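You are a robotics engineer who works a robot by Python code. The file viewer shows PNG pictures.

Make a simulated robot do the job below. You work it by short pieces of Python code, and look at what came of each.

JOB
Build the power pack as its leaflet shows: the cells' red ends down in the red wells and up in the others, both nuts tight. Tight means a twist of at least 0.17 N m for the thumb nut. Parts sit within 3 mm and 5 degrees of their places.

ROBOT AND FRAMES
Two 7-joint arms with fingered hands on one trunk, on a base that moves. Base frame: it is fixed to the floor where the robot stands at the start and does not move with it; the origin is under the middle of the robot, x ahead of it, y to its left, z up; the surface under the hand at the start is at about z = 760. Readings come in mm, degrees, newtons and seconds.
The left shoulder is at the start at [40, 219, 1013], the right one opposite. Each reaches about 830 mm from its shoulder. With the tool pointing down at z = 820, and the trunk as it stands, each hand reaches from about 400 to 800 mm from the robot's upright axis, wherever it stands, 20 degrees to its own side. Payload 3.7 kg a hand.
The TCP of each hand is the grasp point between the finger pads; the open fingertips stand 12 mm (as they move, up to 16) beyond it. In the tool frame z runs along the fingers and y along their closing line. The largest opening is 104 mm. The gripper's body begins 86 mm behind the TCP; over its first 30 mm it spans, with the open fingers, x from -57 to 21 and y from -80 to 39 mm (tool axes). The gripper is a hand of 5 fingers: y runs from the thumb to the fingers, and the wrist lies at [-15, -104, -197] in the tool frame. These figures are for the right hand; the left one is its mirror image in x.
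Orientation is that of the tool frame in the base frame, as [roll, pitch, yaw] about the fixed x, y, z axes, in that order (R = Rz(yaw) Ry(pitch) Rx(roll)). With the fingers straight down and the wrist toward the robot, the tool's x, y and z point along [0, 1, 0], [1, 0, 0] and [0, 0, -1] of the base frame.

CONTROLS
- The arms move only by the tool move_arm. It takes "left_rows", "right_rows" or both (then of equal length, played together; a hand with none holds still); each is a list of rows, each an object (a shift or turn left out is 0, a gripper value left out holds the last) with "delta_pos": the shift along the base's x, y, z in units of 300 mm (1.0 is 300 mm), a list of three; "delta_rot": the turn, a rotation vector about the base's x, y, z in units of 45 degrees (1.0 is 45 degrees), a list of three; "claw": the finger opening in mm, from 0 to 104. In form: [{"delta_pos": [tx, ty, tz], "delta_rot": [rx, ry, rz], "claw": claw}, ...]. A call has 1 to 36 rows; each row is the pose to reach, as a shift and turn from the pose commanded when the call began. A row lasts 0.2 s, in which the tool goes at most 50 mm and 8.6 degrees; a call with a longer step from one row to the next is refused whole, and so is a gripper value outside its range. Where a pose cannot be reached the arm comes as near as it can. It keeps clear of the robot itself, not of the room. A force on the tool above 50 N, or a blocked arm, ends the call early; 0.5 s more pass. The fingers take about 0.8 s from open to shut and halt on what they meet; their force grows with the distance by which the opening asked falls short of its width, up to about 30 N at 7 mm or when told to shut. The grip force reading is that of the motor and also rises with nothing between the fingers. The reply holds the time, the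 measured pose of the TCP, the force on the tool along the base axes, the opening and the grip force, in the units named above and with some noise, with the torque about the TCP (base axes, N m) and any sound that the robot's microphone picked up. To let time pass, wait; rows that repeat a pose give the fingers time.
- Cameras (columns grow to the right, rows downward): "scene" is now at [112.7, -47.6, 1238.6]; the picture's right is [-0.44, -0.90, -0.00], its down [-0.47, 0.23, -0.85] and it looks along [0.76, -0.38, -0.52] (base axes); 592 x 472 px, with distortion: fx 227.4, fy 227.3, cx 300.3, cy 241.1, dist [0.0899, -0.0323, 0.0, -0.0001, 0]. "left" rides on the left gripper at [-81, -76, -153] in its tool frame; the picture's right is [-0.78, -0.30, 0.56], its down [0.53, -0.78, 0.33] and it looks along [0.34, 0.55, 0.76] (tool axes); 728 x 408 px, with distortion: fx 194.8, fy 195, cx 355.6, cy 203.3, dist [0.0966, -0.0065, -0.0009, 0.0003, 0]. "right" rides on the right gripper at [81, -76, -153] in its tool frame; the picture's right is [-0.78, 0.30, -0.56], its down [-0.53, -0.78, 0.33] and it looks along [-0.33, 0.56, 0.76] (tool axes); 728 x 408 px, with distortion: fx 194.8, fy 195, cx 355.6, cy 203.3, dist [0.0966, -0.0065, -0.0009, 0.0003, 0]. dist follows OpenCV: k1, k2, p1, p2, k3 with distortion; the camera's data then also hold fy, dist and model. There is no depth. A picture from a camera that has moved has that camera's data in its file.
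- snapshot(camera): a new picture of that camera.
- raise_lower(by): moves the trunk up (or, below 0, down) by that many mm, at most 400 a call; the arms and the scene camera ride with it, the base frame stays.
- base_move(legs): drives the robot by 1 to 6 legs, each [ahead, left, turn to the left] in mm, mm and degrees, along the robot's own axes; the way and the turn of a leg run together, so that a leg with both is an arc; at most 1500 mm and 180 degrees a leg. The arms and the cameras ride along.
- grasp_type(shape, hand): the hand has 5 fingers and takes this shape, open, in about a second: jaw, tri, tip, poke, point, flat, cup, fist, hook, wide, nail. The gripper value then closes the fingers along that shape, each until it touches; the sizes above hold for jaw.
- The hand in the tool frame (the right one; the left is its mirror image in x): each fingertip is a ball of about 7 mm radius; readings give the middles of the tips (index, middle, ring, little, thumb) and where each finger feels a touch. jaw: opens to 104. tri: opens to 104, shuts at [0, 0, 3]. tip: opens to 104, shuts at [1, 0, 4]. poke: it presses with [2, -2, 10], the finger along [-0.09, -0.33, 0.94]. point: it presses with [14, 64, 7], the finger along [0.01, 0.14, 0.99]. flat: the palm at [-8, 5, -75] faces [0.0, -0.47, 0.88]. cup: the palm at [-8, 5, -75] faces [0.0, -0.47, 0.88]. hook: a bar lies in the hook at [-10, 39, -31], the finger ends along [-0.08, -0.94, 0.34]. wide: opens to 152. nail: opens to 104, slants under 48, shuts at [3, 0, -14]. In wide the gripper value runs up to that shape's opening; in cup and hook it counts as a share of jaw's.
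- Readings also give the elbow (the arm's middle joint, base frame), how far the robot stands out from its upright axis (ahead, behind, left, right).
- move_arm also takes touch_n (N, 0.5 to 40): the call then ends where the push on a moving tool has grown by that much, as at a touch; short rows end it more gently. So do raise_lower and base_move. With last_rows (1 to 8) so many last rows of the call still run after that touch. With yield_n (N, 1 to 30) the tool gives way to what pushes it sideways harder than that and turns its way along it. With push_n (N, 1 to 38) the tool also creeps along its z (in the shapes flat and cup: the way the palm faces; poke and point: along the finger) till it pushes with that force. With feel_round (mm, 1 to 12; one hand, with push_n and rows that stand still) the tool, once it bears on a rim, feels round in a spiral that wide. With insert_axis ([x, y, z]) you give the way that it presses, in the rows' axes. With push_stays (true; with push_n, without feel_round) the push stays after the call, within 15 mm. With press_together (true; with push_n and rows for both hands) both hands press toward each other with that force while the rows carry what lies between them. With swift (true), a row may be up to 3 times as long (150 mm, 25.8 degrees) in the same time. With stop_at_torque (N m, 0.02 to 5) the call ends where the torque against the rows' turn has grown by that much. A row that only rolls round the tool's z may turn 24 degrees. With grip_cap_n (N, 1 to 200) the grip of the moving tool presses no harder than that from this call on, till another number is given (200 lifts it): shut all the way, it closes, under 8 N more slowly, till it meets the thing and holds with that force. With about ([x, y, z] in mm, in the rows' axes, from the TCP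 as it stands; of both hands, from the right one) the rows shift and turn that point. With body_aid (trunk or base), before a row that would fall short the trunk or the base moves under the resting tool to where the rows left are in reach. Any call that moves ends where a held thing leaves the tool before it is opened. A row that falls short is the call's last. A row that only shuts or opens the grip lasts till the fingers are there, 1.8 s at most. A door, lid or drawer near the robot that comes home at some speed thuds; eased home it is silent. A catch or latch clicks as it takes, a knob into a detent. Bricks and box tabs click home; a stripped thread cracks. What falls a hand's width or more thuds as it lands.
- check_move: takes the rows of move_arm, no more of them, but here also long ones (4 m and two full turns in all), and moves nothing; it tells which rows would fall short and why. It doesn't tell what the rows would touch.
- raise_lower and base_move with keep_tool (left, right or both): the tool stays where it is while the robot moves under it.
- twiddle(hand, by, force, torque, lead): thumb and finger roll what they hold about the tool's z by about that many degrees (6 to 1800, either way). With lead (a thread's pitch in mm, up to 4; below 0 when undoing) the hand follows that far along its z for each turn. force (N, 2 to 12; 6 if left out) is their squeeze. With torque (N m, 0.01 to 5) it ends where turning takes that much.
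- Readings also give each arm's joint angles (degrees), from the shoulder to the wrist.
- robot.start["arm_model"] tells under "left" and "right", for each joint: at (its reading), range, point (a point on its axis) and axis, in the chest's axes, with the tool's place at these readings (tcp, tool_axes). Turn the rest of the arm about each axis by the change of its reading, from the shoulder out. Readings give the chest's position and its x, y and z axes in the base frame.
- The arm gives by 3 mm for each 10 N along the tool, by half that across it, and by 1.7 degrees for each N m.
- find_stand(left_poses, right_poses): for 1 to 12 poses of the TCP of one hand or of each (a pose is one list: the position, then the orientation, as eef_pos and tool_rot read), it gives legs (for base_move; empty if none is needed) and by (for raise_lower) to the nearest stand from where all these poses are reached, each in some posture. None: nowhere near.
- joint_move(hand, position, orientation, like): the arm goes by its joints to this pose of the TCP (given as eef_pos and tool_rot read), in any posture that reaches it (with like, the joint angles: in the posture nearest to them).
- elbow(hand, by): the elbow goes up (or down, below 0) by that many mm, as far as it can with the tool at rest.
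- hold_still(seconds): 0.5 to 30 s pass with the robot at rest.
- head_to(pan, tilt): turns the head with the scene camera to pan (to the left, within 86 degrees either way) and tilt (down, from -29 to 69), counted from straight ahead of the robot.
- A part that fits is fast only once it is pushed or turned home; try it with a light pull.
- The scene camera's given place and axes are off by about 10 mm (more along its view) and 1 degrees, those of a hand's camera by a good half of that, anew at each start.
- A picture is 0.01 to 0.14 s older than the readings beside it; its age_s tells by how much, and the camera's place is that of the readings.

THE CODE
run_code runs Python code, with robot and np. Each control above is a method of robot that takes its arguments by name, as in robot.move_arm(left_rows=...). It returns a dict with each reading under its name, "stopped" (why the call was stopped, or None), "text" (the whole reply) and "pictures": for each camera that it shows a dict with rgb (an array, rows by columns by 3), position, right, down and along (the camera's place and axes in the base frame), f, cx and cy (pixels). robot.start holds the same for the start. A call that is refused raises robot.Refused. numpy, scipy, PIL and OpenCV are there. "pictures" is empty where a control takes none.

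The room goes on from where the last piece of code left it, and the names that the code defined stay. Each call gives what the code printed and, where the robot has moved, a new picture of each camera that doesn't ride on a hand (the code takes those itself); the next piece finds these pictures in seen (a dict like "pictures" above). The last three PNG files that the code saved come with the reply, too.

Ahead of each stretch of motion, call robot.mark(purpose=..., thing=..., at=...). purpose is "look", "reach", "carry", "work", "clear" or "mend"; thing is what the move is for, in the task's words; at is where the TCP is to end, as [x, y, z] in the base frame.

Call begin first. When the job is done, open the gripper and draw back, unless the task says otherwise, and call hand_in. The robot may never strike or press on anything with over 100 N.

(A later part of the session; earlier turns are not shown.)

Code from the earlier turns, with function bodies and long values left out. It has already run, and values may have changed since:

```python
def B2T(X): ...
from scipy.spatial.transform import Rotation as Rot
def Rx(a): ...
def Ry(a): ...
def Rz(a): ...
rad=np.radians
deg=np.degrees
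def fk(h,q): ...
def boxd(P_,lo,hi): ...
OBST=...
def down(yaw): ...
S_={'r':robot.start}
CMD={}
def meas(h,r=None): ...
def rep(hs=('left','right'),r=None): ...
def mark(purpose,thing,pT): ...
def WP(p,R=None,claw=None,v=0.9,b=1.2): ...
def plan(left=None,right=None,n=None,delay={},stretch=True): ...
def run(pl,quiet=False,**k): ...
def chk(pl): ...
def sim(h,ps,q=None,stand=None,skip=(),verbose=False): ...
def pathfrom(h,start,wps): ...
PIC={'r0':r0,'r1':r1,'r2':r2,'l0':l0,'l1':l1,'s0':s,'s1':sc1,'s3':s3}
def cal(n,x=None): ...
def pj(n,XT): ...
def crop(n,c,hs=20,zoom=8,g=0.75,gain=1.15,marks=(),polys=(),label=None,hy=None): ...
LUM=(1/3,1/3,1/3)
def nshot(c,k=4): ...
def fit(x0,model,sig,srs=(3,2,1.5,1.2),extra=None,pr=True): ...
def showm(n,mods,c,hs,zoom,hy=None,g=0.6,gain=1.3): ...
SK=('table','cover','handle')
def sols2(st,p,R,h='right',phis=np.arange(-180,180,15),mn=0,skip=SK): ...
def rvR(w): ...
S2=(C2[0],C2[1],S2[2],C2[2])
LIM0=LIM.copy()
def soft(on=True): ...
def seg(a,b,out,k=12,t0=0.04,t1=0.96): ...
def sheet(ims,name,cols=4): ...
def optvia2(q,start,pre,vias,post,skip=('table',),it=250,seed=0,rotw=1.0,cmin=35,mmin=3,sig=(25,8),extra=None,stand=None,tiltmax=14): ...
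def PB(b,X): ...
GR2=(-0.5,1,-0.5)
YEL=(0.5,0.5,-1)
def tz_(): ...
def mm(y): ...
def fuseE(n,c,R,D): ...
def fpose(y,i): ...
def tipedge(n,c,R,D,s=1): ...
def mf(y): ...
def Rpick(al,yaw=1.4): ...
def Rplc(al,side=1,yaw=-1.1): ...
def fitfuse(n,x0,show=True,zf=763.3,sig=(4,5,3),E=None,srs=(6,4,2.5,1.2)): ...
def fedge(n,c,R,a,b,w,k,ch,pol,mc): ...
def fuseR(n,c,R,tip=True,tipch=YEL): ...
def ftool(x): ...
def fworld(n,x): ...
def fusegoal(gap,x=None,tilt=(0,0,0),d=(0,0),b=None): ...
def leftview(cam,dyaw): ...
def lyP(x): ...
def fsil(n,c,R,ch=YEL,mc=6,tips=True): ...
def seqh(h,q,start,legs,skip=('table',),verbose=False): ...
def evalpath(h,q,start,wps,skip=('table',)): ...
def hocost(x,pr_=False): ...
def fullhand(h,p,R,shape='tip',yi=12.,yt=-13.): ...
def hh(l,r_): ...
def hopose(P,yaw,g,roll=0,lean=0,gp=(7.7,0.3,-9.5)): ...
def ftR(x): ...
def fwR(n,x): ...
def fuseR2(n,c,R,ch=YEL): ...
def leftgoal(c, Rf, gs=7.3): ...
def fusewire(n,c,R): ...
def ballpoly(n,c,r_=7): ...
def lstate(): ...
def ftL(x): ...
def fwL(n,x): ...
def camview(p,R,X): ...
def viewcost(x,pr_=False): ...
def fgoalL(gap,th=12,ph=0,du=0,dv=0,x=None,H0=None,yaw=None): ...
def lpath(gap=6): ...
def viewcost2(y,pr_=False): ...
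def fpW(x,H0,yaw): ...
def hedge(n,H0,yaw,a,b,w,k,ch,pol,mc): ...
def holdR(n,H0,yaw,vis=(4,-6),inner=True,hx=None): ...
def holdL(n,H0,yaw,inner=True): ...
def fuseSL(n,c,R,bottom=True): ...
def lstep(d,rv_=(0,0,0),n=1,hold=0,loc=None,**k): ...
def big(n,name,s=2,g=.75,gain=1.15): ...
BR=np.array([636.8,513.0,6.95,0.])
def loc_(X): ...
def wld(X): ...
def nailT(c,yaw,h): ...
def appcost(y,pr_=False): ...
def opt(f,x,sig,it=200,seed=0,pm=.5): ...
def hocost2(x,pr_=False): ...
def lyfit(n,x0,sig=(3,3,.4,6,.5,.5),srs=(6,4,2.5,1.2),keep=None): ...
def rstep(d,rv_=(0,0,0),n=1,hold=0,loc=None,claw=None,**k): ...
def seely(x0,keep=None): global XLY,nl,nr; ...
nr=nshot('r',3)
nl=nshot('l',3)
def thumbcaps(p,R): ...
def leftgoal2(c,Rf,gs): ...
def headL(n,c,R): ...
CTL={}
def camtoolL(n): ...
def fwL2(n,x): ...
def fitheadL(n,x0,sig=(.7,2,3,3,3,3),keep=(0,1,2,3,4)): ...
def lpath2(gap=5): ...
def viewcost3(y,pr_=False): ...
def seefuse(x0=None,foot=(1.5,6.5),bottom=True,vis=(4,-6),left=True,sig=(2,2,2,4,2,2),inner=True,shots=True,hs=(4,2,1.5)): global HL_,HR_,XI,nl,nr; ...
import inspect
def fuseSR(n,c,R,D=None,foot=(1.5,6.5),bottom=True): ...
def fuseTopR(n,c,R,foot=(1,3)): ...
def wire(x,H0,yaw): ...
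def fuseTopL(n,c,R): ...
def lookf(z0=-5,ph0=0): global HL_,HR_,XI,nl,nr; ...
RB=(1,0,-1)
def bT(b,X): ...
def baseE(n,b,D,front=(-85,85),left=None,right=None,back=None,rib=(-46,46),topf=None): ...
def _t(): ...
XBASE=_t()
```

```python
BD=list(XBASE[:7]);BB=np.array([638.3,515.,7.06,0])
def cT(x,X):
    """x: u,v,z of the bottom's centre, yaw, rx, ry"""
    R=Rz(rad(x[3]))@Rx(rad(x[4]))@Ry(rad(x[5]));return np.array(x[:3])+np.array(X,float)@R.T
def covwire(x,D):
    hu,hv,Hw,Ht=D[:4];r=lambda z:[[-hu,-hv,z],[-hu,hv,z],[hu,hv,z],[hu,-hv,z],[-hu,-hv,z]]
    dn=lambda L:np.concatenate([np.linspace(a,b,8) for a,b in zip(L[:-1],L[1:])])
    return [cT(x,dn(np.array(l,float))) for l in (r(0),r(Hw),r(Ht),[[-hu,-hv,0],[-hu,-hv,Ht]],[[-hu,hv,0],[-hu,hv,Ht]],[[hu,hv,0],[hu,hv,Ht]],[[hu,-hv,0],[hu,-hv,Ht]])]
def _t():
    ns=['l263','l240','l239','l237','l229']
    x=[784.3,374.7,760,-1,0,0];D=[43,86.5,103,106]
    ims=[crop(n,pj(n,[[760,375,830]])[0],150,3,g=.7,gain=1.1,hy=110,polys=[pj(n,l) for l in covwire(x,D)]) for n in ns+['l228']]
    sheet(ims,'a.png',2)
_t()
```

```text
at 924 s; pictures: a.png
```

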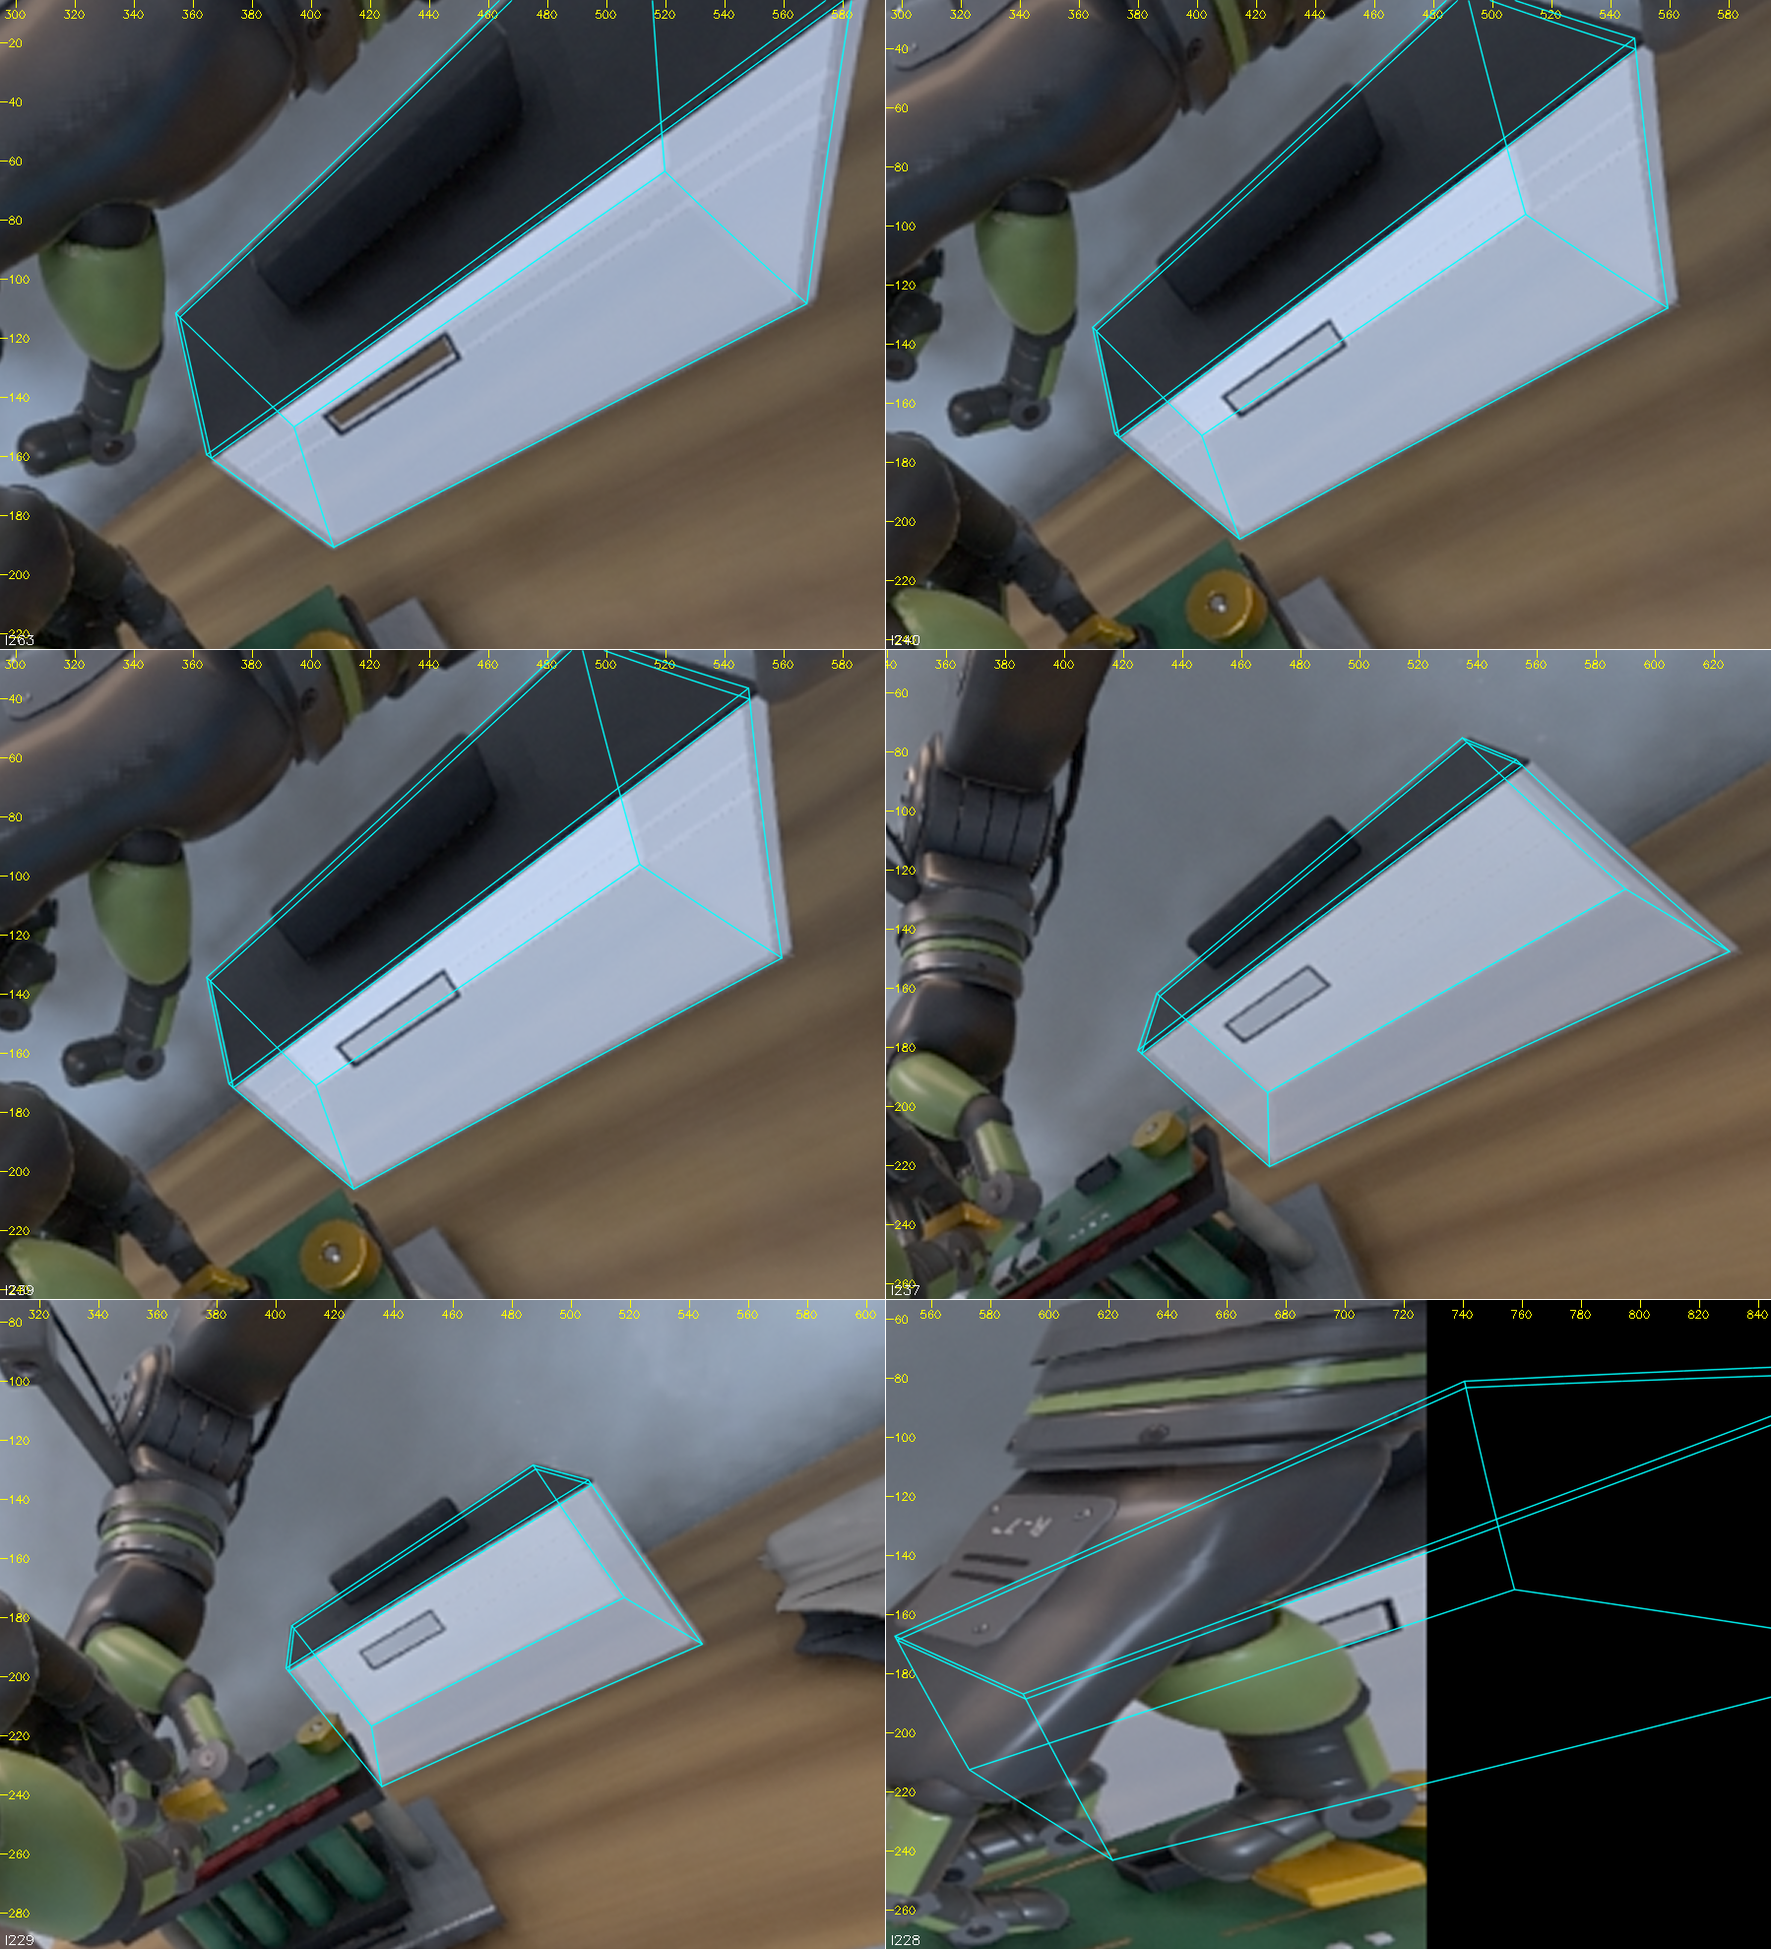

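```python
def cE(n,x,a,b,out,k,ch,pol,mc=5):
    s=seg(a,b,out,k);return (n,cT(x,s[0]),cT(x,s[1]),ch,pol,mc)
def _t():
    ns=['l263','l240','l237','l229']
    def m1(n,x,D):
        hu,hv,Hw,Ht,hw,hl,hz=D
        o=[cE(n,x,[-hu,-hv,0],[-hu,hv-8,0],[0,0,-1],20,RB,-1),cE(n,x,[-hu,-hv,0],[-hu,-hv,Hw-10],[0,-1,0],10,LUM,1),cE(n,x,[-hu,hv,15 if n!='l229' else 55],[-hu,hv,Hw],[0,1,0],10,LUM,1),
           cE(n,x,[-hu,-hv+5,Hw],[-hu,hv,Hw],[0,0,1],20,LUM,1),cE(n,x,[hu,hv,Ht],[hu,55,Ht],[1,0,1],6,LUM,-1),cE(n,x,[hu-10,hv,Ht],[0,hv,Ht],[0,1,1],6,LUM,-1)]
        if n in('l237','l229'): o+=[cE(n,x,[hu,-hv,Ht],[hu,-60,Ht],[1,0,1],6,LUM,-1),cE(n,x,[hw,-hl+3,hz],[hw,hl-3,hz],[1,0,1],10,LUM,-1),cE(n,x,[-hw,hl,hz-2],[-hw,hl,hz-12],[0,1,0],4,LUM,-1),cE(n,x,[-hw,-hl,hz-2],[-hw,-hl,hz-12],[0,-1,0],4,LUM,-1)]
        return o
    def model(x): return sum([m1(n,[x[7]+x[10+3*i],x[8]+x[11+3*i],760+x[12+3*i],x[9],0,0],x[:7]) for i,n in enumerate(ns)],[])
    x=fit([43,87.3,103,106,7.2,40,130,784.3,374,-1]+[0]*12,model,[2,2,2,2,.3,2,3,2,2,1]+[1.2,1.2,1]*4,srs=(4,3,2,1.3))
    m=model(x)
    sheet([showm(n,m,pj(n,[[760,375,830]])[0],150,3,hy=110) for n in ns],'a.png',2)
    return x
XCOV=_t()
```

```text
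fit [42.92, 87.65, 102.37, 104.75, 7.11, 39.74, 128.17, 784.77, 373.77, -0.96, -1.05, 0.35, -0.02, -0.73, -0.62, 0.35, 1.07, -0.09, -0.66, 0.89, 0.28, 1.07] sd [0.34, 0.19, 0.23, 0.33, 0.3, 0.25, 0.35, 0.84, 0.58, 0.09, 0.63, 0.58, 0.53, 0.62, 0.58, 0.52, 0.68, 0.59, 0.41, 0.72, 0.59, 0.45] n 334/336 med 0.07
at 924 s; pictures: a.png
```

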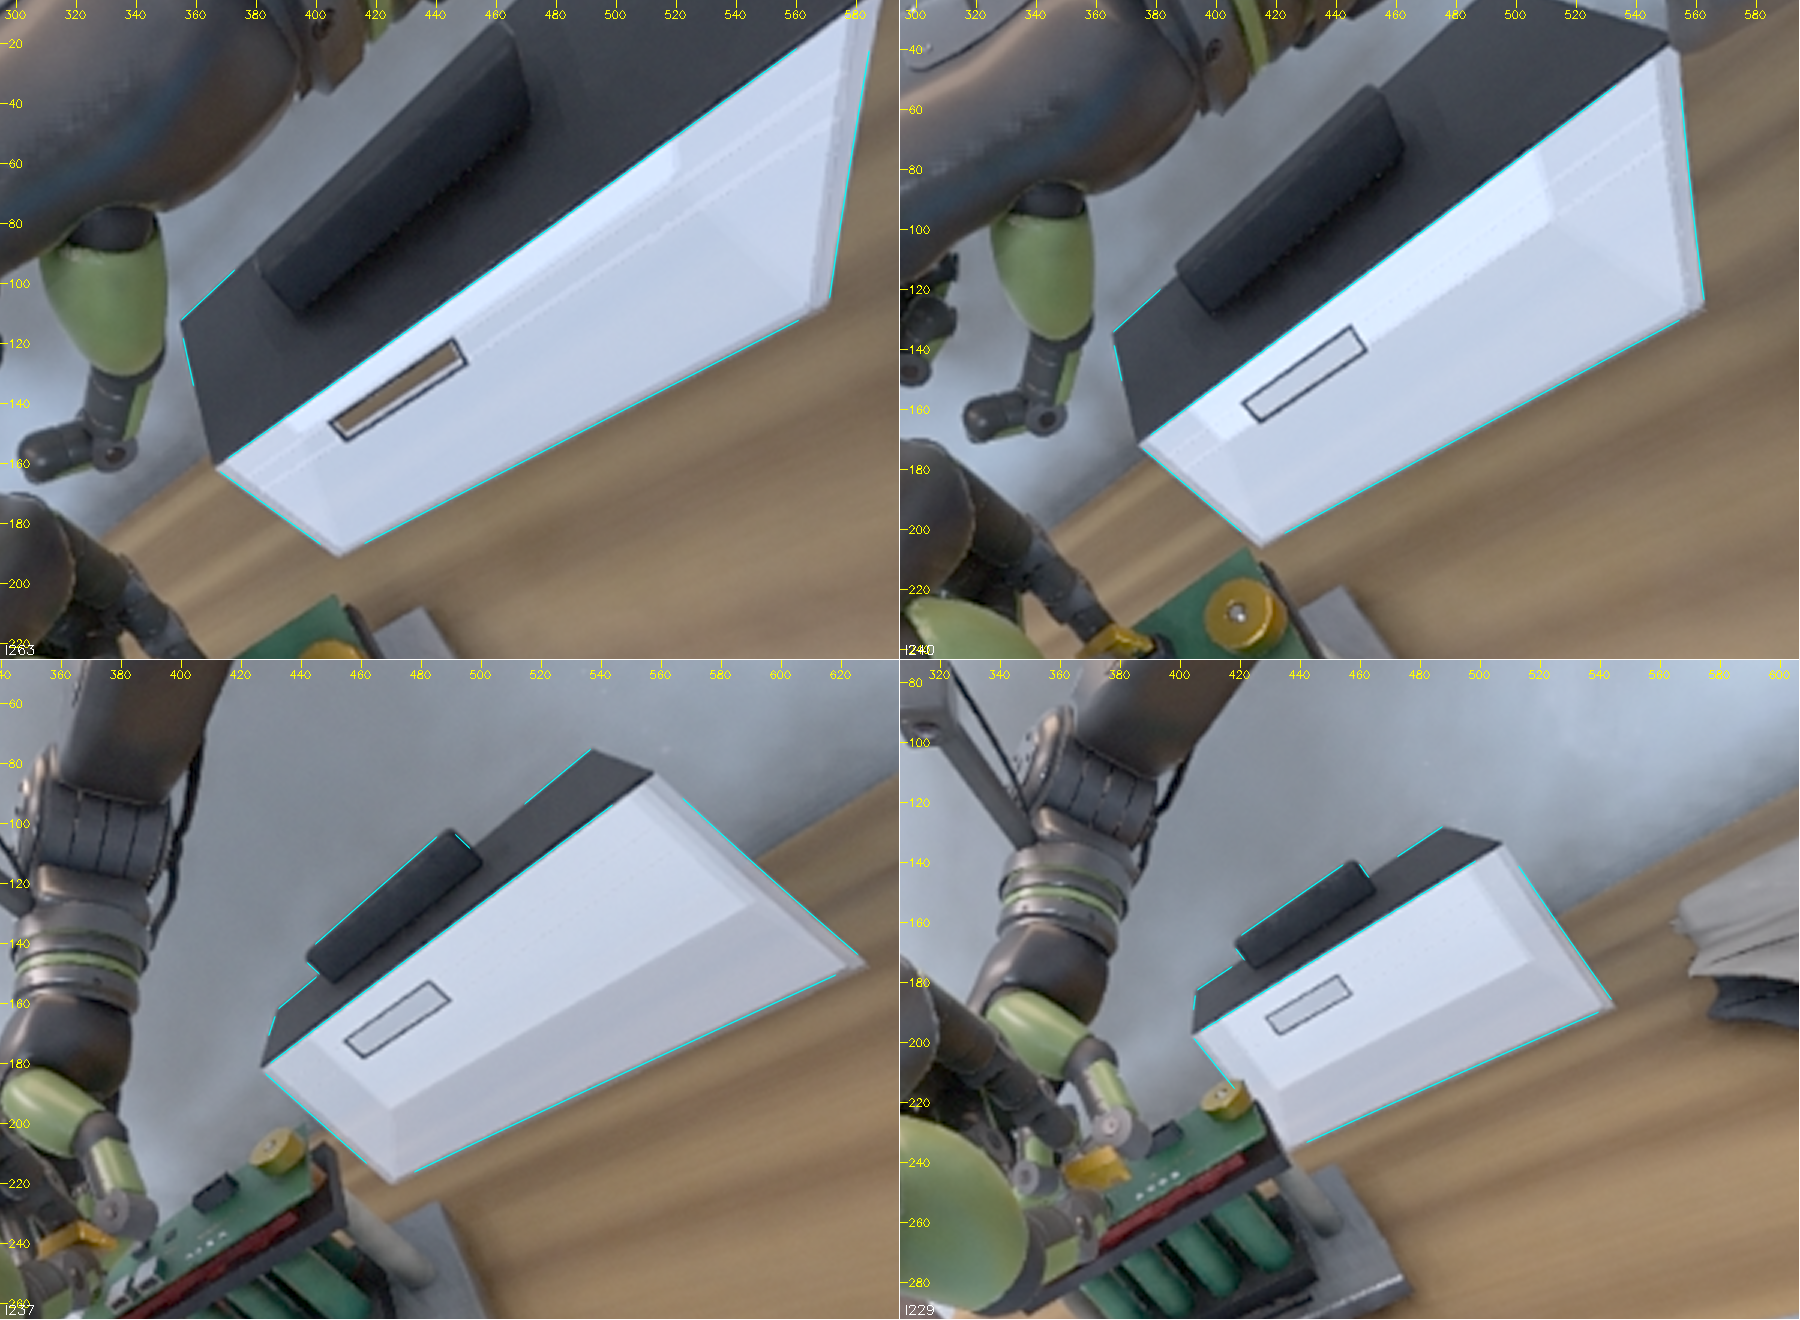

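```python
CD=list(XCOV[:7]);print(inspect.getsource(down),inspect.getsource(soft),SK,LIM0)
def _t():
    for nm,p,R in [('handle',[784.6,374.2,882],down(-1)),('handle up',[784.6,374.2,1007],down(-1)),('pack up',[638,515,1007],down(7)),('pack',[638,515,891],down(7))]:
        print(nm);sols2(S2,p,R,phis=np.arange(-30,181,15),skip=('table','cover','handle','pack'))
_t()
rep()
```

```text
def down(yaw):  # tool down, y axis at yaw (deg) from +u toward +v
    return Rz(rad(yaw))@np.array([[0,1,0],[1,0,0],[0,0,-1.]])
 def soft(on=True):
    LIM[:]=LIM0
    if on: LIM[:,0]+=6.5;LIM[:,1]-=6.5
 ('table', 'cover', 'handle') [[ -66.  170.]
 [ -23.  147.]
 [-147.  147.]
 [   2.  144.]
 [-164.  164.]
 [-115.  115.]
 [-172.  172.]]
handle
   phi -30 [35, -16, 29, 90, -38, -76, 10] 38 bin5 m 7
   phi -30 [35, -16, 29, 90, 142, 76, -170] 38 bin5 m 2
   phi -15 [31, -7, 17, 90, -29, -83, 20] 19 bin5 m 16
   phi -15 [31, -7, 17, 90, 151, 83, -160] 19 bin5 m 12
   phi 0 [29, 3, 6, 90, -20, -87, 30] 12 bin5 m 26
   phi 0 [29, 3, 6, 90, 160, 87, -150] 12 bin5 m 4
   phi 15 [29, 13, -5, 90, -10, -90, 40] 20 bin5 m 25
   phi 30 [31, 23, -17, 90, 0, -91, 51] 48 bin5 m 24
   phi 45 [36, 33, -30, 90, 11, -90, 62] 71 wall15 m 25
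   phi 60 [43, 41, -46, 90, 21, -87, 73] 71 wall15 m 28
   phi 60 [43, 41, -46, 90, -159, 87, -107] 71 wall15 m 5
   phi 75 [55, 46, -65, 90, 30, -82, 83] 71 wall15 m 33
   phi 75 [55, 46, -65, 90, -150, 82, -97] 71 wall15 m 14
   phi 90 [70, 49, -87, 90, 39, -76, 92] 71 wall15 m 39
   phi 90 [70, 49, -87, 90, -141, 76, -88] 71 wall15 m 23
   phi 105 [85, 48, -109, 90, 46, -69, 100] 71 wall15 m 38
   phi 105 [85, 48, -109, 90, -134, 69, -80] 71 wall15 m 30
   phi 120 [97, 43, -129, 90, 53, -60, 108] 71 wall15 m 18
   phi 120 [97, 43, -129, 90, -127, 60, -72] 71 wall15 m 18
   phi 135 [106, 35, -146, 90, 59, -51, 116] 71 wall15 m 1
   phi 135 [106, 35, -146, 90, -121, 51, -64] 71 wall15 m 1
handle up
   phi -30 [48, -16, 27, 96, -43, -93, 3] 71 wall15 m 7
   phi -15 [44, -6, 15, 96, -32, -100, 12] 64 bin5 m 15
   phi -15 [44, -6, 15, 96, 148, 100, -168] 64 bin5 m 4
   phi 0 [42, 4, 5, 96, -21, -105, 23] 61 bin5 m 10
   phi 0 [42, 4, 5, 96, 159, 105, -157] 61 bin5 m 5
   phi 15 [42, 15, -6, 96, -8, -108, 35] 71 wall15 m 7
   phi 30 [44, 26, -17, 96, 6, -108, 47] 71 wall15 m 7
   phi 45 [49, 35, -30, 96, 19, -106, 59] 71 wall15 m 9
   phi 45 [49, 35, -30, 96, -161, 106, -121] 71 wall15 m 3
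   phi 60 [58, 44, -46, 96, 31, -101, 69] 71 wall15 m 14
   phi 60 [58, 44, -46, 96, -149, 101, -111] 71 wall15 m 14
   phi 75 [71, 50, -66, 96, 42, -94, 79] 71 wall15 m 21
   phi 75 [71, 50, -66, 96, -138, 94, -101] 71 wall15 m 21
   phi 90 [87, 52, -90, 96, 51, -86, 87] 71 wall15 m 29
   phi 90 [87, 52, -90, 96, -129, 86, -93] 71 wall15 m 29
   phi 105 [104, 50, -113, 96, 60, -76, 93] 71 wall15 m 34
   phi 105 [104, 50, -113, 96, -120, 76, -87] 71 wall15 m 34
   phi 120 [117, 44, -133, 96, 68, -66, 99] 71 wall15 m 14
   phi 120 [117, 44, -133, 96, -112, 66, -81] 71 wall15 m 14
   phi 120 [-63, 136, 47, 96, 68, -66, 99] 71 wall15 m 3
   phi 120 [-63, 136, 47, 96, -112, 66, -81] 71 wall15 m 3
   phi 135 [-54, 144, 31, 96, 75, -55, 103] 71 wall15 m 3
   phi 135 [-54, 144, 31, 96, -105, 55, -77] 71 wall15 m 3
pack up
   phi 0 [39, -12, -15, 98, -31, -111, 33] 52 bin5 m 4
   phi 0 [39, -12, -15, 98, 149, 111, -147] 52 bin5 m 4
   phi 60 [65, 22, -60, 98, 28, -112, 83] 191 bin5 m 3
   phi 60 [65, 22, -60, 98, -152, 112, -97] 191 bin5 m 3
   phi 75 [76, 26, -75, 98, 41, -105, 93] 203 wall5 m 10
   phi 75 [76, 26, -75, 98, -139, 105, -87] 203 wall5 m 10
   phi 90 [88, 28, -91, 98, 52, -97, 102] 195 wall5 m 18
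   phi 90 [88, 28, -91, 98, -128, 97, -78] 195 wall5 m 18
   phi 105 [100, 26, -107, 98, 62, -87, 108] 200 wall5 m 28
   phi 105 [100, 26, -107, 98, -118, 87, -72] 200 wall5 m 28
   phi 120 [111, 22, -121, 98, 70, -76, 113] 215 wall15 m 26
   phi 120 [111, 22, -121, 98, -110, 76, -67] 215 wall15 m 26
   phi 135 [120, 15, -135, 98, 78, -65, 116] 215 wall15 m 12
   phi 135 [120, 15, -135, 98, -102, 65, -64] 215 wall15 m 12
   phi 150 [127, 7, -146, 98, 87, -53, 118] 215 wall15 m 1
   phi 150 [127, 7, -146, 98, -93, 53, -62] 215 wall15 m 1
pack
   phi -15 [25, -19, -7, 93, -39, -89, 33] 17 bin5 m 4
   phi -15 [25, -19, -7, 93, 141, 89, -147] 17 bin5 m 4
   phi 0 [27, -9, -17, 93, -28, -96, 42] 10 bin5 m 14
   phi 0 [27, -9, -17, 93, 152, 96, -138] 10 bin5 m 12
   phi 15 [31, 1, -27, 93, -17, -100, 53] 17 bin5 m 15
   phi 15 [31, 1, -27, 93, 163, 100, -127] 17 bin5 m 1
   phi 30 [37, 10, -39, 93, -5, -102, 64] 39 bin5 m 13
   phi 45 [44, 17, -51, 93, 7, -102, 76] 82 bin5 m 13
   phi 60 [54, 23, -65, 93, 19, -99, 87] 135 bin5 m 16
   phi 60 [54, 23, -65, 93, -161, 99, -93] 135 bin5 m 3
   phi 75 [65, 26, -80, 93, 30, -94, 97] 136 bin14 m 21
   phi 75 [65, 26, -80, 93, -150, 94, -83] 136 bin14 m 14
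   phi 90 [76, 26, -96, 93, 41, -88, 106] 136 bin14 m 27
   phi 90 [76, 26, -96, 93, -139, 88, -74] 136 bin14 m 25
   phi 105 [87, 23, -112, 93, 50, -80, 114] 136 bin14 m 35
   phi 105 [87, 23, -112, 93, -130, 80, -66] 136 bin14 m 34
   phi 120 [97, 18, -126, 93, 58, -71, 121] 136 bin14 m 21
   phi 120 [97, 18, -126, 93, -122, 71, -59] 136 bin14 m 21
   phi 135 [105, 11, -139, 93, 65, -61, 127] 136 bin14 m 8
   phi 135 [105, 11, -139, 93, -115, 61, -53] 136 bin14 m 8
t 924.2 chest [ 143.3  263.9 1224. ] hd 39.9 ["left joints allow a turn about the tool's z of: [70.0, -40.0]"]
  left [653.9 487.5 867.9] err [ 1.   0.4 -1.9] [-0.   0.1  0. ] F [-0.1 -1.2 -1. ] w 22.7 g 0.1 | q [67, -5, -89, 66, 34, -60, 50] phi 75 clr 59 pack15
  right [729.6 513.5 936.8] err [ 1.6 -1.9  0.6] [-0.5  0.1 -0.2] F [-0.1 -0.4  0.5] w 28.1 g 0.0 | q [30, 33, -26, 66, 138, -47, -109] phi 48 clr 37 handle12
at 924 s; pictures: none, as the robot has not moved
```

```python
def _t():
    global WL_,WR_
    pl_,Rl_=CMD['left'];pr_,Rr_=CMD['right']
    Rs=meas('left',PIC['l123']['read'])[1]
    for Rs_,ps_ in [(Rs,[590,722,900]),(Rz(rad(8))@Rs,[590,715,905]),(meas('left',PIC['l219']['read'])[1],[580,715,925])]:
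        WL_=[WP(pl_+[0,0,35],Rl_,claw=30,v=.6),WP([625,590,945],Rot.from_matrix([Rl_,Rs_]).mean().as_matrix()),WP(ps_,Rs_)]
        ps=pathfrom('left',CMD['left'],WL_);sim('left',ps,None,S2,('table','pack'));print('   cam',np.array(ps_)+Rs_@[-81,-76,-153])
    Rm=Rot.from_matrix([Rr_,down(-1)]).mean().as_matrix()
    WR_=[WP([762,450,975],Rm),WP([784.6,374.2,930],down(-1))]
    q=S_['r']['right_joint angles']
    seqh('right',q,CMD['right'],[('over',WR_),('down',[WP([784.6,374.2,882])]),('carry',[WP([784.6,374.2,960]),WP([750,405,1008],down(1)),WP([638,515,1004],down(7))]),('on',[WP([638,515,891])])],skip=('table','pack'),verbose=3)
_t()
```

```text
 sim left 9 rows: clr 48 bin16 @8 lim 18@0 err 0.1 dq 18 end [65, 33, -93, 66, 28, 18, 38] phi 94
   cam [416.7 669.3 954.2]
 sim left 9 rows: clr 48 bin14 @8 lim 18@0 err 0.1 dq 14 end [52, 34, -73, 76, 6, 3, 48] phi 76
   cam [425.7 638.7 959.2]
 sim left 9 rows: clr 70 bin14 @8 lim 18@0 err 0.0 dq 11 end [53, 37, -72, 86, 4, -13, 59] phi 74
   cam [433.8 620.9 999.3]
over        0 [729.2 513.  937.6] [  30   33  -26   67  137  -45 -108] phi 48 38 handle13 err 0.1
    3 [741.5 489.5 951.6] [ 28  47 -37  87 132 -14 -82] phi 64 73 handle14 err 0.1
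    6 [755.2 463.2 967.2] [ 69  62 -93 101 161  22 -73] phi 98 106 handle15 err 0.0
    9 [766.5 434.8 965.9] [  97   59 -130  106  163   39  -49] phi 116 102 wall15 err 11.5
    12 [775.6 404.3 947.8] [  95   60 -132  107  164   46  -41] phi 117 83 handle15 err 27.6
    15 [783.8 376.9 931.6] [  93   62 -133  108  164   51  -34] phi 119 65 handle15 err 43.0
 sim right 17 rows: clr 38 handle13 @0 lim 0@11 err 44.6 dq 36 end [93, 62, -133, 107, 164, 51, -34] phi 119
down        0 [784.6 374.2 918.5] [  92   61 -133  106  164   50  -34] phi 120 54 handle15 err 43.8
 sim right 3 rows: clr 23 handle15 @2 lim 0@0 err 43.8 dq 3 end [89, 58, -134, 102, 164, 49, -33] phi 123
carry       0 [784.6 374.2 893.4] [  90   59 -134  103  164   49  -33] phi 122 31 handle15 err 41.7
    3 [757.2 398.8 995.4] [  98   65 -130  116  164   52  -33] phi 113 117 wall15 err 51.9
    6 [ 667.2  486.3 1005. ] [  98   55 -128  120  164   50  -33] phi 113 164 handle15 err 57.7
 sim right 9 rows: clr 31 handle15 @0 lim 0@0 err 58.6 dq 5 end [97, 50, -127, 119, 164, 50, -32] phi 113
on          0 [638.  515.  993.6] [  96   49 -128  118  164   50  -32] phi 114 167 bin12 err 57.4
    3 [638.  515.  901.4] [  88   42 -131  109  164   49  -30] phi 118 102 cover15 err 50.6
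 sim right 5 rows: clr 96 cover15 @4 lim 0@0 err 57.4 dq 4 end [87, 41, -131, 108, 164, 49, -30] phi 119
at 924 s; pictures: none, as the robot has not moved
```

```python
def _t():
    global WR_,LEGS
    q0=np.array(S_['r']['right_joint angles'],float);q1=np.array([55,44,-58,93,28,-90,78.])
    C=np.array([S2[0],S2[1],S2[3]],float);Rch=Rz(rad(S2[2]))
    Rs=[]
    for t in (0,.25,.5,.75,1):
        p,R=fk('right',q0+(q1-q0)*t)[:2];p=C+Rch@p;R=Rch@R;Rs.append(R);print(t,p,'z',R[:,2].round(2).tolist(),'y',R[:,1].round(2).tolist())
    vias=[([740,480,960],Rs[1]),([755,440,962],Rs[2]),([770,405,950],Rs[3])]
    end=[WP([784.6,374.2,930],down(-1))]
    WR_=[WP(p,R) for p,R in vias]+end
    q=q0
    LEGS=[('down',[WP([784.6,374.2,882])]),('carry',[WP([784.6,374.2,960]),WP([750,405,1008],down(1)),WP([638,515,1004],down(7))]),('on',[WP([638,515,891])])]
    seqh('right',q,CMD['right'],[('over',WR_)]+LEGS,skip=('table','pack'),verbose=2)
_t()
```

```text
0 [727.  512.9 937. ] z [0.07, 0.83, -0.55] y [-0.19, 0.55, 0.81]
0.25 [652.5 501.1 906.7] z [-0.29, 0.46, -0.84] y [-0.13, 0.85, 0.51]
0.5 [645.6 455.8 876. ] z [-0.37, 0.0, -0.93] y [0.13, 0.99, -0.05]
0.75 [695.5 414.5 875. ] z [-0.31, -0.16, -0.94] y [0.68, 0.65, -0.34]
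1 [778.2 388.  925. ] z [0.02, -0.01, -1.0] y [1.0, -0.0, 0.02]
over        0 [728.7 513.3 937.6] [  32   34  -27   65  137  -48 -107] phi 49 39 handle13 err 0.0
    2 [733.2 500.2 946.5] [ 40  39 -37  64 133 -51 -90] phi 57 50 wall12 err 0.0
    4 [738.5 484.6 956.4] [ 52  41 -46  57 128 -61 -74] phi 62 18 wall12 err 0.0
    6 [744.6 467.7 960.6] [ 60  42 -54  56 121 -65 -57] phi 67 6 wall12 err 0.0
    8 [750.7 451.4 961.4] [ 67  43 -62  56 113 -68 -41] phi 72 5 wall12 err 0.0
    10 [756.9 435.6 960.3] [ 72  43 -69  58 105 -69 -24] phi 76 11 wall12 err 0.2
    12 [762.4 422.6 956. ] [ 75  46 -74  66  95 -66  -3] phi 81 34 wall12 err 0.0
    14 [767.9 409.9 951.6] [ 78  47 -80  71  84 -68  17] phi 84 48 wall15 err 0.0
    16 [773.1 398.5 945.8] [ 79  49 -83  79  73 -68  39] phi 87 51 wall15 err 0.0
    18 [777.7 388.8 939.5] [ 78  52 -86  87  60 -70  61] phi 89 59 wall15 err 0.0
    20 [782.3 379.  933.1] [ 77  52 -87  92  48 -76  81] phi 90 67 wall15 err 0.0
    22 [784.6 374.2 930. ] [ 76  51 -88  93  43 -80  90] phi 90 71 wall15 err 0.1
 sim right 23 rows: clr 5 wall12 @8 lim 27@0 err 0.2 dq 11 end [76, 51, -88, 93, 43, -80, 90] phi 90
down        0 [784.6 374.2 918.5] [ 75  50 -88  93  42 -79  91] phi 90 71 wall15 err 0.0
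    2 [784.6 374.2 882. ] [ 72  49 -90  90  40 -75  93] phi 92 40 handle15 err 0.0
 sim right 3 rows: clr 40 handle15 @2 lim 36@0 err 0.0 dq 3 end [72, 49, -90, 90, 40, -75, 93] phi 92
carry       0 [784.6 374.2 893.4] [ 73  49 -89  91  40 -76  92] phi 91 51 handle15 err 0.0
    2 [778.2 379.9 963.9] [ 79  51 -86  96  46 -84  89] phi 89 77 wall15 err 0.0
    4 [ 727.9  426.7 1007.2] [ 84  44 -85 100  49 -93  91] phi 86 127 wall15 err 0.0
    6 [ 667.2  486.3 1005. ] [ 84  34 -85 100  48 -98  97] phi 85 187 wall15 err 0.0
    8 [ 638.  515. 1004.] [  84   28  -86   98   48 -100   99] phi 85 197 wall5 err 0.0
 sim right 9 rows: clr 51 handle15 @0 lim 15@8 err 0.0 dq 6 end [84, 28, -86, 98, 48, -100, 99] phi 85
on          0 [638.  515.  993.6] [ 83  28 -86  98  47 -99 100] phi 85 197 wall5 err 0.0
    2 [638.  515.  928.2] [ 77  27 -90  96  41 -93 103] phi 86 151 cover15 err 0.0
    4 [638. 515. 891.] [ 73  26 -92  93  38 -90 104] phi 86 123 cover15 err 0.0
 sim right 5 rows: clr 123 cover15 @4 lim 16@0 err 0.0 dq 4 end [73, 26, -92, 93, 38, -90, 104] phi 86
at 924 s; pictures: none, as the robot has not moved
```

```python
def _t():
    global WR_,WL_,PLN
    q0=np.array(S_['r']['right_joint angles'],float);q1=np.array([55,44,-58,93,28,-90,78.])
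    C=np.array([S2[0],S2[1],S2[3]],float);Rch=Rz(rad(S2[2]))
    Rs=[Rch@fk('right',q0+(q1-q0)*t)[1] for t in (.33,.66)]
    vias=[([722,470,960],rvR([0,-12,0])@Rs[0]),([745,420,955],rvR([0,-12,0])@Rs[1])]
    end=[WP([784.6,374.2,925],down(-1))]
    OBST['pack']=([585,418,700],[690,608,872])
    ex=lambda ps,qs:np.maximum(0,qs[:,5]+30).max()*.5
    WR_=optvia2(q0,CMD['right'],[],vias,end,skip=('table',),it=300,rotw=0.1,cmin=45,tiltmax=70,extra=ex)
    seqh('right',q0,CMD['right'],[('over',WR_)]+LEGS,skip=('table',),verbose=2)
_t()
```

```text
cost 9.8 [20, 'clr 45 m 27 err 0.1 dq 15 phi 81', 'clr 45 m 27 err 0.1 dq 15 phi 81'] [[748, 450, 982, 24, -12, -5], [762, 416, 951, 6, -3, 12]]
over        0 [730.9 506.  942.8] [  31   35  -27   68  137  -47 -106] phi 50 45 handle13 err 0.0
    2 [746.1 457.7 973.3] [ 36  51 -36  79 129 -41 -84] phi 65 68 wall12 err 0.0
    4 [752.4 439.9 972.4] [ 48  58 -51  85 114 -35 -56] phi 75 76 wall12 err 0.0
    6 [756.1 430.3 964. ] [ 59  59 -63  87  96 -40 -28] phi 80 78 wall14 err 0.1
    8 [759.9 420.7 955.5] [ 67  55 -69  84  85 -52 -10] phi 80 73 wall14 err 0.0
    10 [764.8 410.2 947.6] [ 69  54 -72  85  75 -58  10] phi 81 68 wall15 err 0.0
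    12 [769.7 401.2 941.9] [ 69  55 -73  90  61 -59  33] phi 83 69 wall15 err 0.0
    14 [774.7 392.2 936.3] [ 68  55 -74  93  50 -66  54] phi 83 69 wall15 err 0.0
    16 [779.7 383.2 930.6] [ 67  53 -74  94  42 -74  71] phi 82 70 wall15 err 0.1
    18 [783.9 375.4 925.8] [ 66  50 -74  93  38 -82  83] phi 81 71 wall15 err 0.0
 sim right 20 rows: clr 45 handle13 @0 lim 21@0 err 0.1 dq 15 end [66, 50, -74, 93, 38, -84, 85] phi 81
down        0 [784.6 374.2 914.7] [ 65  49 -75  92  37 -83  86] phi 82 71 wall15 err 0.0
    2 [784.6 374.2 882. ] [ 62  48 -76  90  34 -79  87] phi 83 40 handle15 err 0.0
 sim right 3 rows: clr 40 handle15 @2 lim 26@0 err 0.0 dq 2 end [62, 48, -76, 90, 34, -79, 87] phi 83
carry       0 [784.6 374.2 893.4] [ 63  49 -75  91  35 -80  87] phi 82 51 handle15 err 0.0
    2 [778.2 379.9 963.9] [ 70  50 -73  96  40 -89  84] phi 80 77 wall15 err 0.0
    4 [ 727.9  426.7 1007.2] [ 74  43 -72 100  42 -98  86] phi 77 127 wall15 err 0.0
    6 [ 667.2  486.3 1005. ] [  75   32  -74  100   41 -104   91] phi 75 183 pack15 err 0.0
    8 [ 638.  515. 1004.] [  75   26  -75   98   40 -105   93] phi 75 182 pack15 err 0.0
 sim right 9 rows: clr 51 handle15 @0 lim 3@8 err 0.0 dq 6 end [75, 26, -75, 98, 40, -105, 93] phi 75
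on          0 [638.  515.  993.6] [  74   26  -75   98   40 -104   94] phi 75 172 pack15 err 0.0
    2 [638.  515.  928.2] [ 69  26 -79  96  34 -98  96] phi 76 106 pack15 err 0.0
    4 [638. 515. 891.] [ 65  26 -81  93  31 -94  98] phi 76 69 pack15 err 0.0
 sim right 5 rows: clr 69 pack15 @4 lim 4@0 err 0.0 dq 4 end [65, 26, -81, 93, 31, -94, 98] phi 76
at 924 s; pictures: none, as the robot has not moved
```

```python
def _t():
    global WL_,PLN
    pl_,Rl_=CMD['left']
    Rs=meas('left',PIC['l123']['read'])[1]
    pts=bT(BB,[[-46,88,9],[-46,-88,9],[46,88,9],[-43,88,114],[-43,-88,114],[43,88,114],[-43,88,125],[-43,-88,125]])
    def proj(p,R):
        pc=p+R@CTL['p'];Rc_=R@CTL['R'];X=(pts-pc)@Rc_;x=X[:,:2]/X[:,2:];r2=(x**2).sum(1)[:,None];return pc,(x*(1+.0966*r2-.0065*r2**2)*195+[355.6,203.3]).round(0).astype(int).tolist()
    for yaw,pit,ps_ in [(0,0,[590,722,900]),(0,10,[590,715,900]),(-8,12,[590,700,895]),(-15,12,[595,690,895])]:
        Rs_=Rz(rad(yaw))@rvR(Rs[:,0]*pit*1.)@Rs;ps_=np.array(ps_,float)
        W=[WP(pl_+[0,0,35],Rl_,claw=30,v=.6),WP([625,590,945],Rot.from_matrix([Rl_,Rs_]).mean().as_matrix()),WP(ps_,Rs_)]
        ps=pathfrom('left',CMD['left'],W);sim('left',ps,None,S2,('table','pack'));print('   ',Rs_[:,2].round(2).tolist(),*proj(ps_,Rs_))
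_t()
```

```text
sim left 9 rows: clr 48 bin16 @8 lim 11@0 err 0.1 dq 18 end [65, 33, -93, 66, 28, 18, 38] phi 94
    [0.67, -0.06, -0.74] [410.9 669.1 957.2] [[569, 253], [779, 93], [486, 226], [487, 167], [699, -22], [436, 171], [479, 158], [692, -36]]
 sim left 9 rows: clr 66 bin14 @8 lim 11@0 err 0.2 dq 16 end [80, 31, -115, 71, 56, 12, 25] phi 111
    [0.53, -0.01, -0.85] [424.  656.  984.5] [[541, 242], [726, 88], [468, 212], [477, 170], [686, -33], [424, 163], [469, 161], [682, -50]]
 sim left 9 rows: clr 65 bin14 @8 lim 11@0 err 0.1 dq 48 end [57, 29, -70, 66, 118, -26, -69] phi 72
    [0.5, -0.08, -0.86] [420.4 662.9 984.6] [[508, 238], [621, 107], [444, 217], [449, 174], [581, 17], [401, 172], [442, 167], [576, 5]]
 sim left 9 rows: clr 68 bin14 @8 lim 11@0 err 0.0 dq 47 end [56, 25, -64, 60, 120, -37, -78] phi 67
    [0.49, -0.14, -0.86] [422.2 673.9 984.6] [[496, 241], [574, 121], [433, 225], [437, 181], [533, 48], [390, 183], [430, 174], [528, 38]]
at 924 s; pictures: none, as the robot has not moved
```

```python
def _t():
    global WL_
    pl_,Rl_=CMD['left'];q=S_['r']['left_joint angles']
    pts=bT(BB,[[-46,88,9],[-46,-88,9],[46,88,9],[-43,88,125],[-43,-88,125]])
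    Rr=down(7);RH=[fullhand('right',np.array([638,515,z]),Rr) for z in (891,950,1004)]
    def mk(x):
        R=rvR(x[3:6])@Rl_;Rm=rvR(x[3:6]*.5+x[9:12])@Rl_
        return [WP(pl_+[0,0,32],Rl_,claw=30,v=.6),WP(x[6:9],Rm),WP(x[:3],R)],R
    def f(x,v=False):
        W,R=mk(x);e=evalpath('left',q,CMD['left'],W,('table','pack'));p=x[:3]
        pc=p+R@CTL['p'];Rc_=R@CTL['R'];X=(pts-pc)@Rc_;y=X[:,:2]/X[:,2:];r2=(y**2).sum(1)[:,None];uv=y*(1+.0966*r2-.0065*r2**2)*195+[355.6,203.3]
        out=np.maximum(0,np.maximum([430,25]-uv,uv-[690,380])).max()
        m=bT(BB,[[-46,0,9]])[0];d=m-pc;el=deg(np.arctan2(-d[2],np.hypot(*d[:2])))
        los=min(pc[2]+(P_[2]-pc[2])*(474-pc[0])/(P_[0]-pc[0]) for P_ in pts[:2]) if pc[0]<474 else 999
        L=fullhand('left',p,R);dh=min(hh(L,r_)[0] for r_ in RH);dc=(boxd(L[1],[580,420,760],[695,608,1010])-L[2]).min()
        c=e['n']*.6+np.maximum(0,e['dq']-13).sum()*.5+max(0,45-e['clr'])*.5+max(0,10-e['m'])+e['er']+out*.2+el*.25+np.linalg.norm(d)*.02+max(0,895-los)*.5+max(0,60-dh)*.5+max(0,55-dc)*.5+max(0,930-x[8])*.3
        if v: print(e['n'],e['dq'].max().round(),e['clr'].round(),np.round(e['q']).tolist(),'cam',pc,'el',el,'los',los,dh,dc,uv.round().tolist())
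        return c
    x,c=opt(f,[590,700,900,-12,-22,-25,630,590,945,0,0,0],np.array([15,15,12,5,5,5,15,15,8,5,5,5]),it=450)
    WL_=mk(x)[0]
_t()
```

```text
24.1 [554.0, 711.0, 876.0, -13.0, -26.0, -19.0, 616.0, 715.0, 949.0, -6.0, 15.0, -1.0]
11 14.0 49.0 [47.0, 32.0, -57.0, 72.0, 100.0, -29.0, -45.0] cam [400.6 667.5 988.7] el 41.45276061889595 los 899.7383731234354 111.7 91.13149705310178 [[479.0, 234.0], [621.0, 143.0], [433.0, 205.0], [444.0, 157.0], [624.0, 27.0]]
at 924 s; pictures: none, as the robot has not moved
```

```python
def _t():
    global PLN
    WR=[dict(w) for w in WR_];WR[-1]['claw']=60.
    PLN=plan(left=WL_,right=WR,delay={'right':1},stretch=False)
    print([hh(fullhand('left',*a[:2]),fullhand('right',*b[:2]))[0] for a,b in zip(PLN['left'],PLN['right'])])
    sim('left',PLN['left'],None,S2,('table','pack'),2);sim('right',PLN['right'],None,S2,('table',))
    print([np.round(a[0]).tolist() for a in PLN['left'][:5]])
    # fingers of the right hand against cover, handle and pack
    d=[]
    for b in PLN['right']:
        N,P_,r_=fullhand('right',*b[:2],yi=b[2]/2+7,yt=-b[2]/2-7);d.append(round(min((boxd(P_,*OBST[k])-r_).min() for k in ('cover','handle','pack','wall'))))
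    print(d)
    chk(PLN)
_t()
```

```text
[18.6, 14.4, 57.4, 118.7, 173.9, 222.4, 265.2, 282.2, 298.3, 311.7, 321.1, 328.7, 325.4, 316.6, 308.4, 301.1, 295.0, 290.5, 287.8, 287.1, 287.2]
    0 [652.9 487.4 882.1] [ 68  -5 -88  67  36 -61  50] phi 75 107 cover15 err 0.0
    2 [642.8 549.4 914.7] [ 72   4 -84  70  46 -58  38] phi 76 153 bin14 err 0.0
    4 [628.7 635.9 932.6] [ 74  12 -79  65  64 -54  16] phi 75 161 bin14 err 0.0
    6 [603.1 711.1 932.7] [ 70  21 -71  60  81 -49  -9] phi 71 143 bin14 err 0.0
    8 [570.2 711.8 895. ] [ 56  31 -64  71  89 -33 -26] phi 68 76 bin14 err 0.0
    10 [554.  710.7 875.8] [ 47  32 -57  72 100 -29 -45] phi 64 49 bin14 err 0.0
    12 [554.  710.7 875.8] [ 47  32 -57  72 100 -29 -45] phi 64 49 bin14 err 0.0
    14 [554.  710.7 875.8] [ 47  32 -57  72 100 -29 -45] phi 64 49 bin14 err 0.0
    16 [554.  710.7 875.8] [ 47  32 -57  72 100 -29 -45] phi 64 49 bin14 err 0.0
    18 [554.  710.7 875.8] [ 47  32 -57  72 100 -29 -45] phi 64 49 bin14 err 0.0
    20 [554.  710.7 875.8] [ 47  32 -57  72 100 -29 -45] phi 64 49 bin14 err 0.0
 sim left 21 rows: clr 49 bin14 @10 lim 11@0 err 0.1 dq 14 end [47, 32, -57, 72, 100, -29, -45] phi 64
 sim right 21 rows: clr 33 handle12 @0 lim 20@0 err 0.1 dq 15 end [66, 50, -74, 93, 38, -84, 85] phi 81
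[[653.0, 487.0, 882.0], [650.0, 506.0, 905.0], [643.0, 549.0, 915.0], [636.0, 593.0, 924.0], [629.0, 636.0, 933.0]]
[33, 45, 62, 68, 68, 65, 62, 60, 58, 56, 51, 45, 41, 37, 34, 32, 31, 30, 31, 32, 32]
21 rows; every row is in reach
at 924 s; pictures: scene
```

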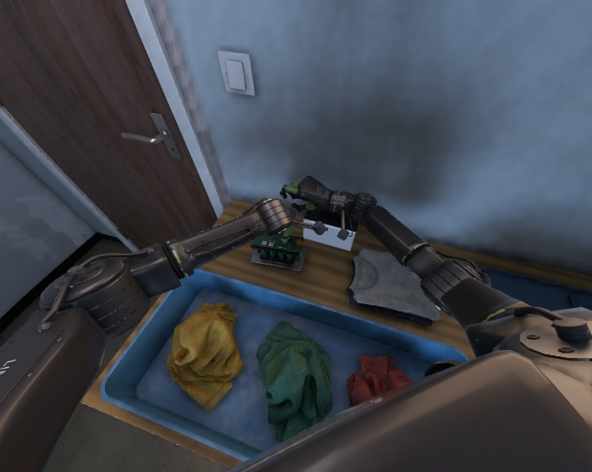

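```python
def _t():
    global PLN,nr,nl
    WR=[dict(w) for w in WR_];WR[-1]['claw']=60.
    WL=[dict(w) for w in WL_];WL[0]['p']=WL[0]['p']+[-3,0,4]
    PLN=plan(left=WL,right=WR,delay={'right':2},stretch=False)
    d=[hh(fullhand('left',*a[:2]),fullhand('right',*b[:2])) for a,b in zip(PLN['left'],PLN['right'])];print(d[:4])
    if min(x[0] for x in d)<12: return
    mark('reach','cover',(784.6,374.2,925))
    r=run(PLN)
    if r['stopped']: return
    nr=nshot('r',2);nl=nshot('l',2);big(nr,'b.png',2);big(nl,'c.png',2)
_t()
```

```text
[(19.3, 'ipro', 'ipro'), (11.3, 'ipro', 'ipro'), (41.3, 'ipro', 'idip'), (97.2, 'ipro', 'idip')]
at 924 s; pictures: none, as the robot has not moved
```

```python
def _t():
    global PLN
    WR=[dict(w) for w in WR_];WR[-1]['claw']=60.
    pl_,Rl_=CMD['left']
    WL=[WP(pl_+[-2,0,16],Rl_,v=.5,b=.5),WP(pl_+[-22,8,40],Rl_,claw=24)]+[dict(w) for w in WL_[1:]]
    PLN=plan(left=WL,right=WR,delay={'right':2},stretch=False)
    fine=lambda ps,s:[(a[0]+(b[0]-a[0])*t,a[1]) for a,b in zip([s]+ps[:4],ps[:5]) for t in (.5,1)]
    d=[hh(fullhand('left',*a,yi=18,yt=-18),fullhand('right',*b,'nail',21,-21)) for a,b in zip(fine(PLN['left'],CMD['left']),fine(PLN['right'],CMD['right']))];print(d)
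    print([np.round(a[0]).tolist() for a in PLN['left'][:5]],len(PLN['left']))
    sim('left',PLN['left'],None,S2,('table','pack'))
_t()
```

```text
[(23.8, 'ipro', 'tmet'), (22.3, 'mpro', 'ipro'), (20.1, 'ipro', 'ipro'), (21.6, 'ipro', 'ipro'), (28.8, 'ipro', 'ipro'), (36.7, 'ipro', 'imid'), (54.8, 'ipro', 'imid'), (78.7, 'ipro', 'imid'), (105.5, 'ipro', 'imid'), (135.7, 'ipro', 'imid')]
[[651.0, 487.0, 880.0], [637.0, 494.0, 903.0], [629.0, 530.0, 916.0], [626.0, 571.0, 923.0], [623.0, 612.0, 931.0]] 22
 sim left 22 rows: clr 49 bin14 @11 lim 11@0 err 0.2 dq 14 end [47, 32, -57, 72, 101, -29, -45] phi 64
at 924 s; pictures: none, as the robot has not moved
```

```python
mark('reach','cover',(784.6,374.2,925))
r=run(PLN)
nr=nshot('r',2);nl=nshot('l',2);big(nr,'b.png',2);big(nl,'c.png',2)
```

```text
t 929.0 chest [ 144.9  264.3 1223.6] hd 39.9 ["left joints allow a turn about the tool's z of: [60.0, 0.0]", "right joints allow a turn about the tool's z of: [100.0, -140.0]"]
  left [554.3 713.5 874.6] err [ 0.3  2.8 -1.2] [ 0.1 -0.   0.1] F [-0.3 -0.5  0.2] w 25.4 g 0.0 | q [46, 32, -57, 72, 100, -29, -45] phi 64 clr 50 bin14
  right [785.9 373.1 925.2] err [ 1.3 -1.1  0.2] [ 0.1  0.5 -0.3] F [-0.4 -0.7 -0.1] w 59.6 g 0.1 | q [66, 50, -74, 93, 38, -84, 85] phi 81 clr 69 wall15
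at 929 s; pictures: scene, b.png, c.png
```

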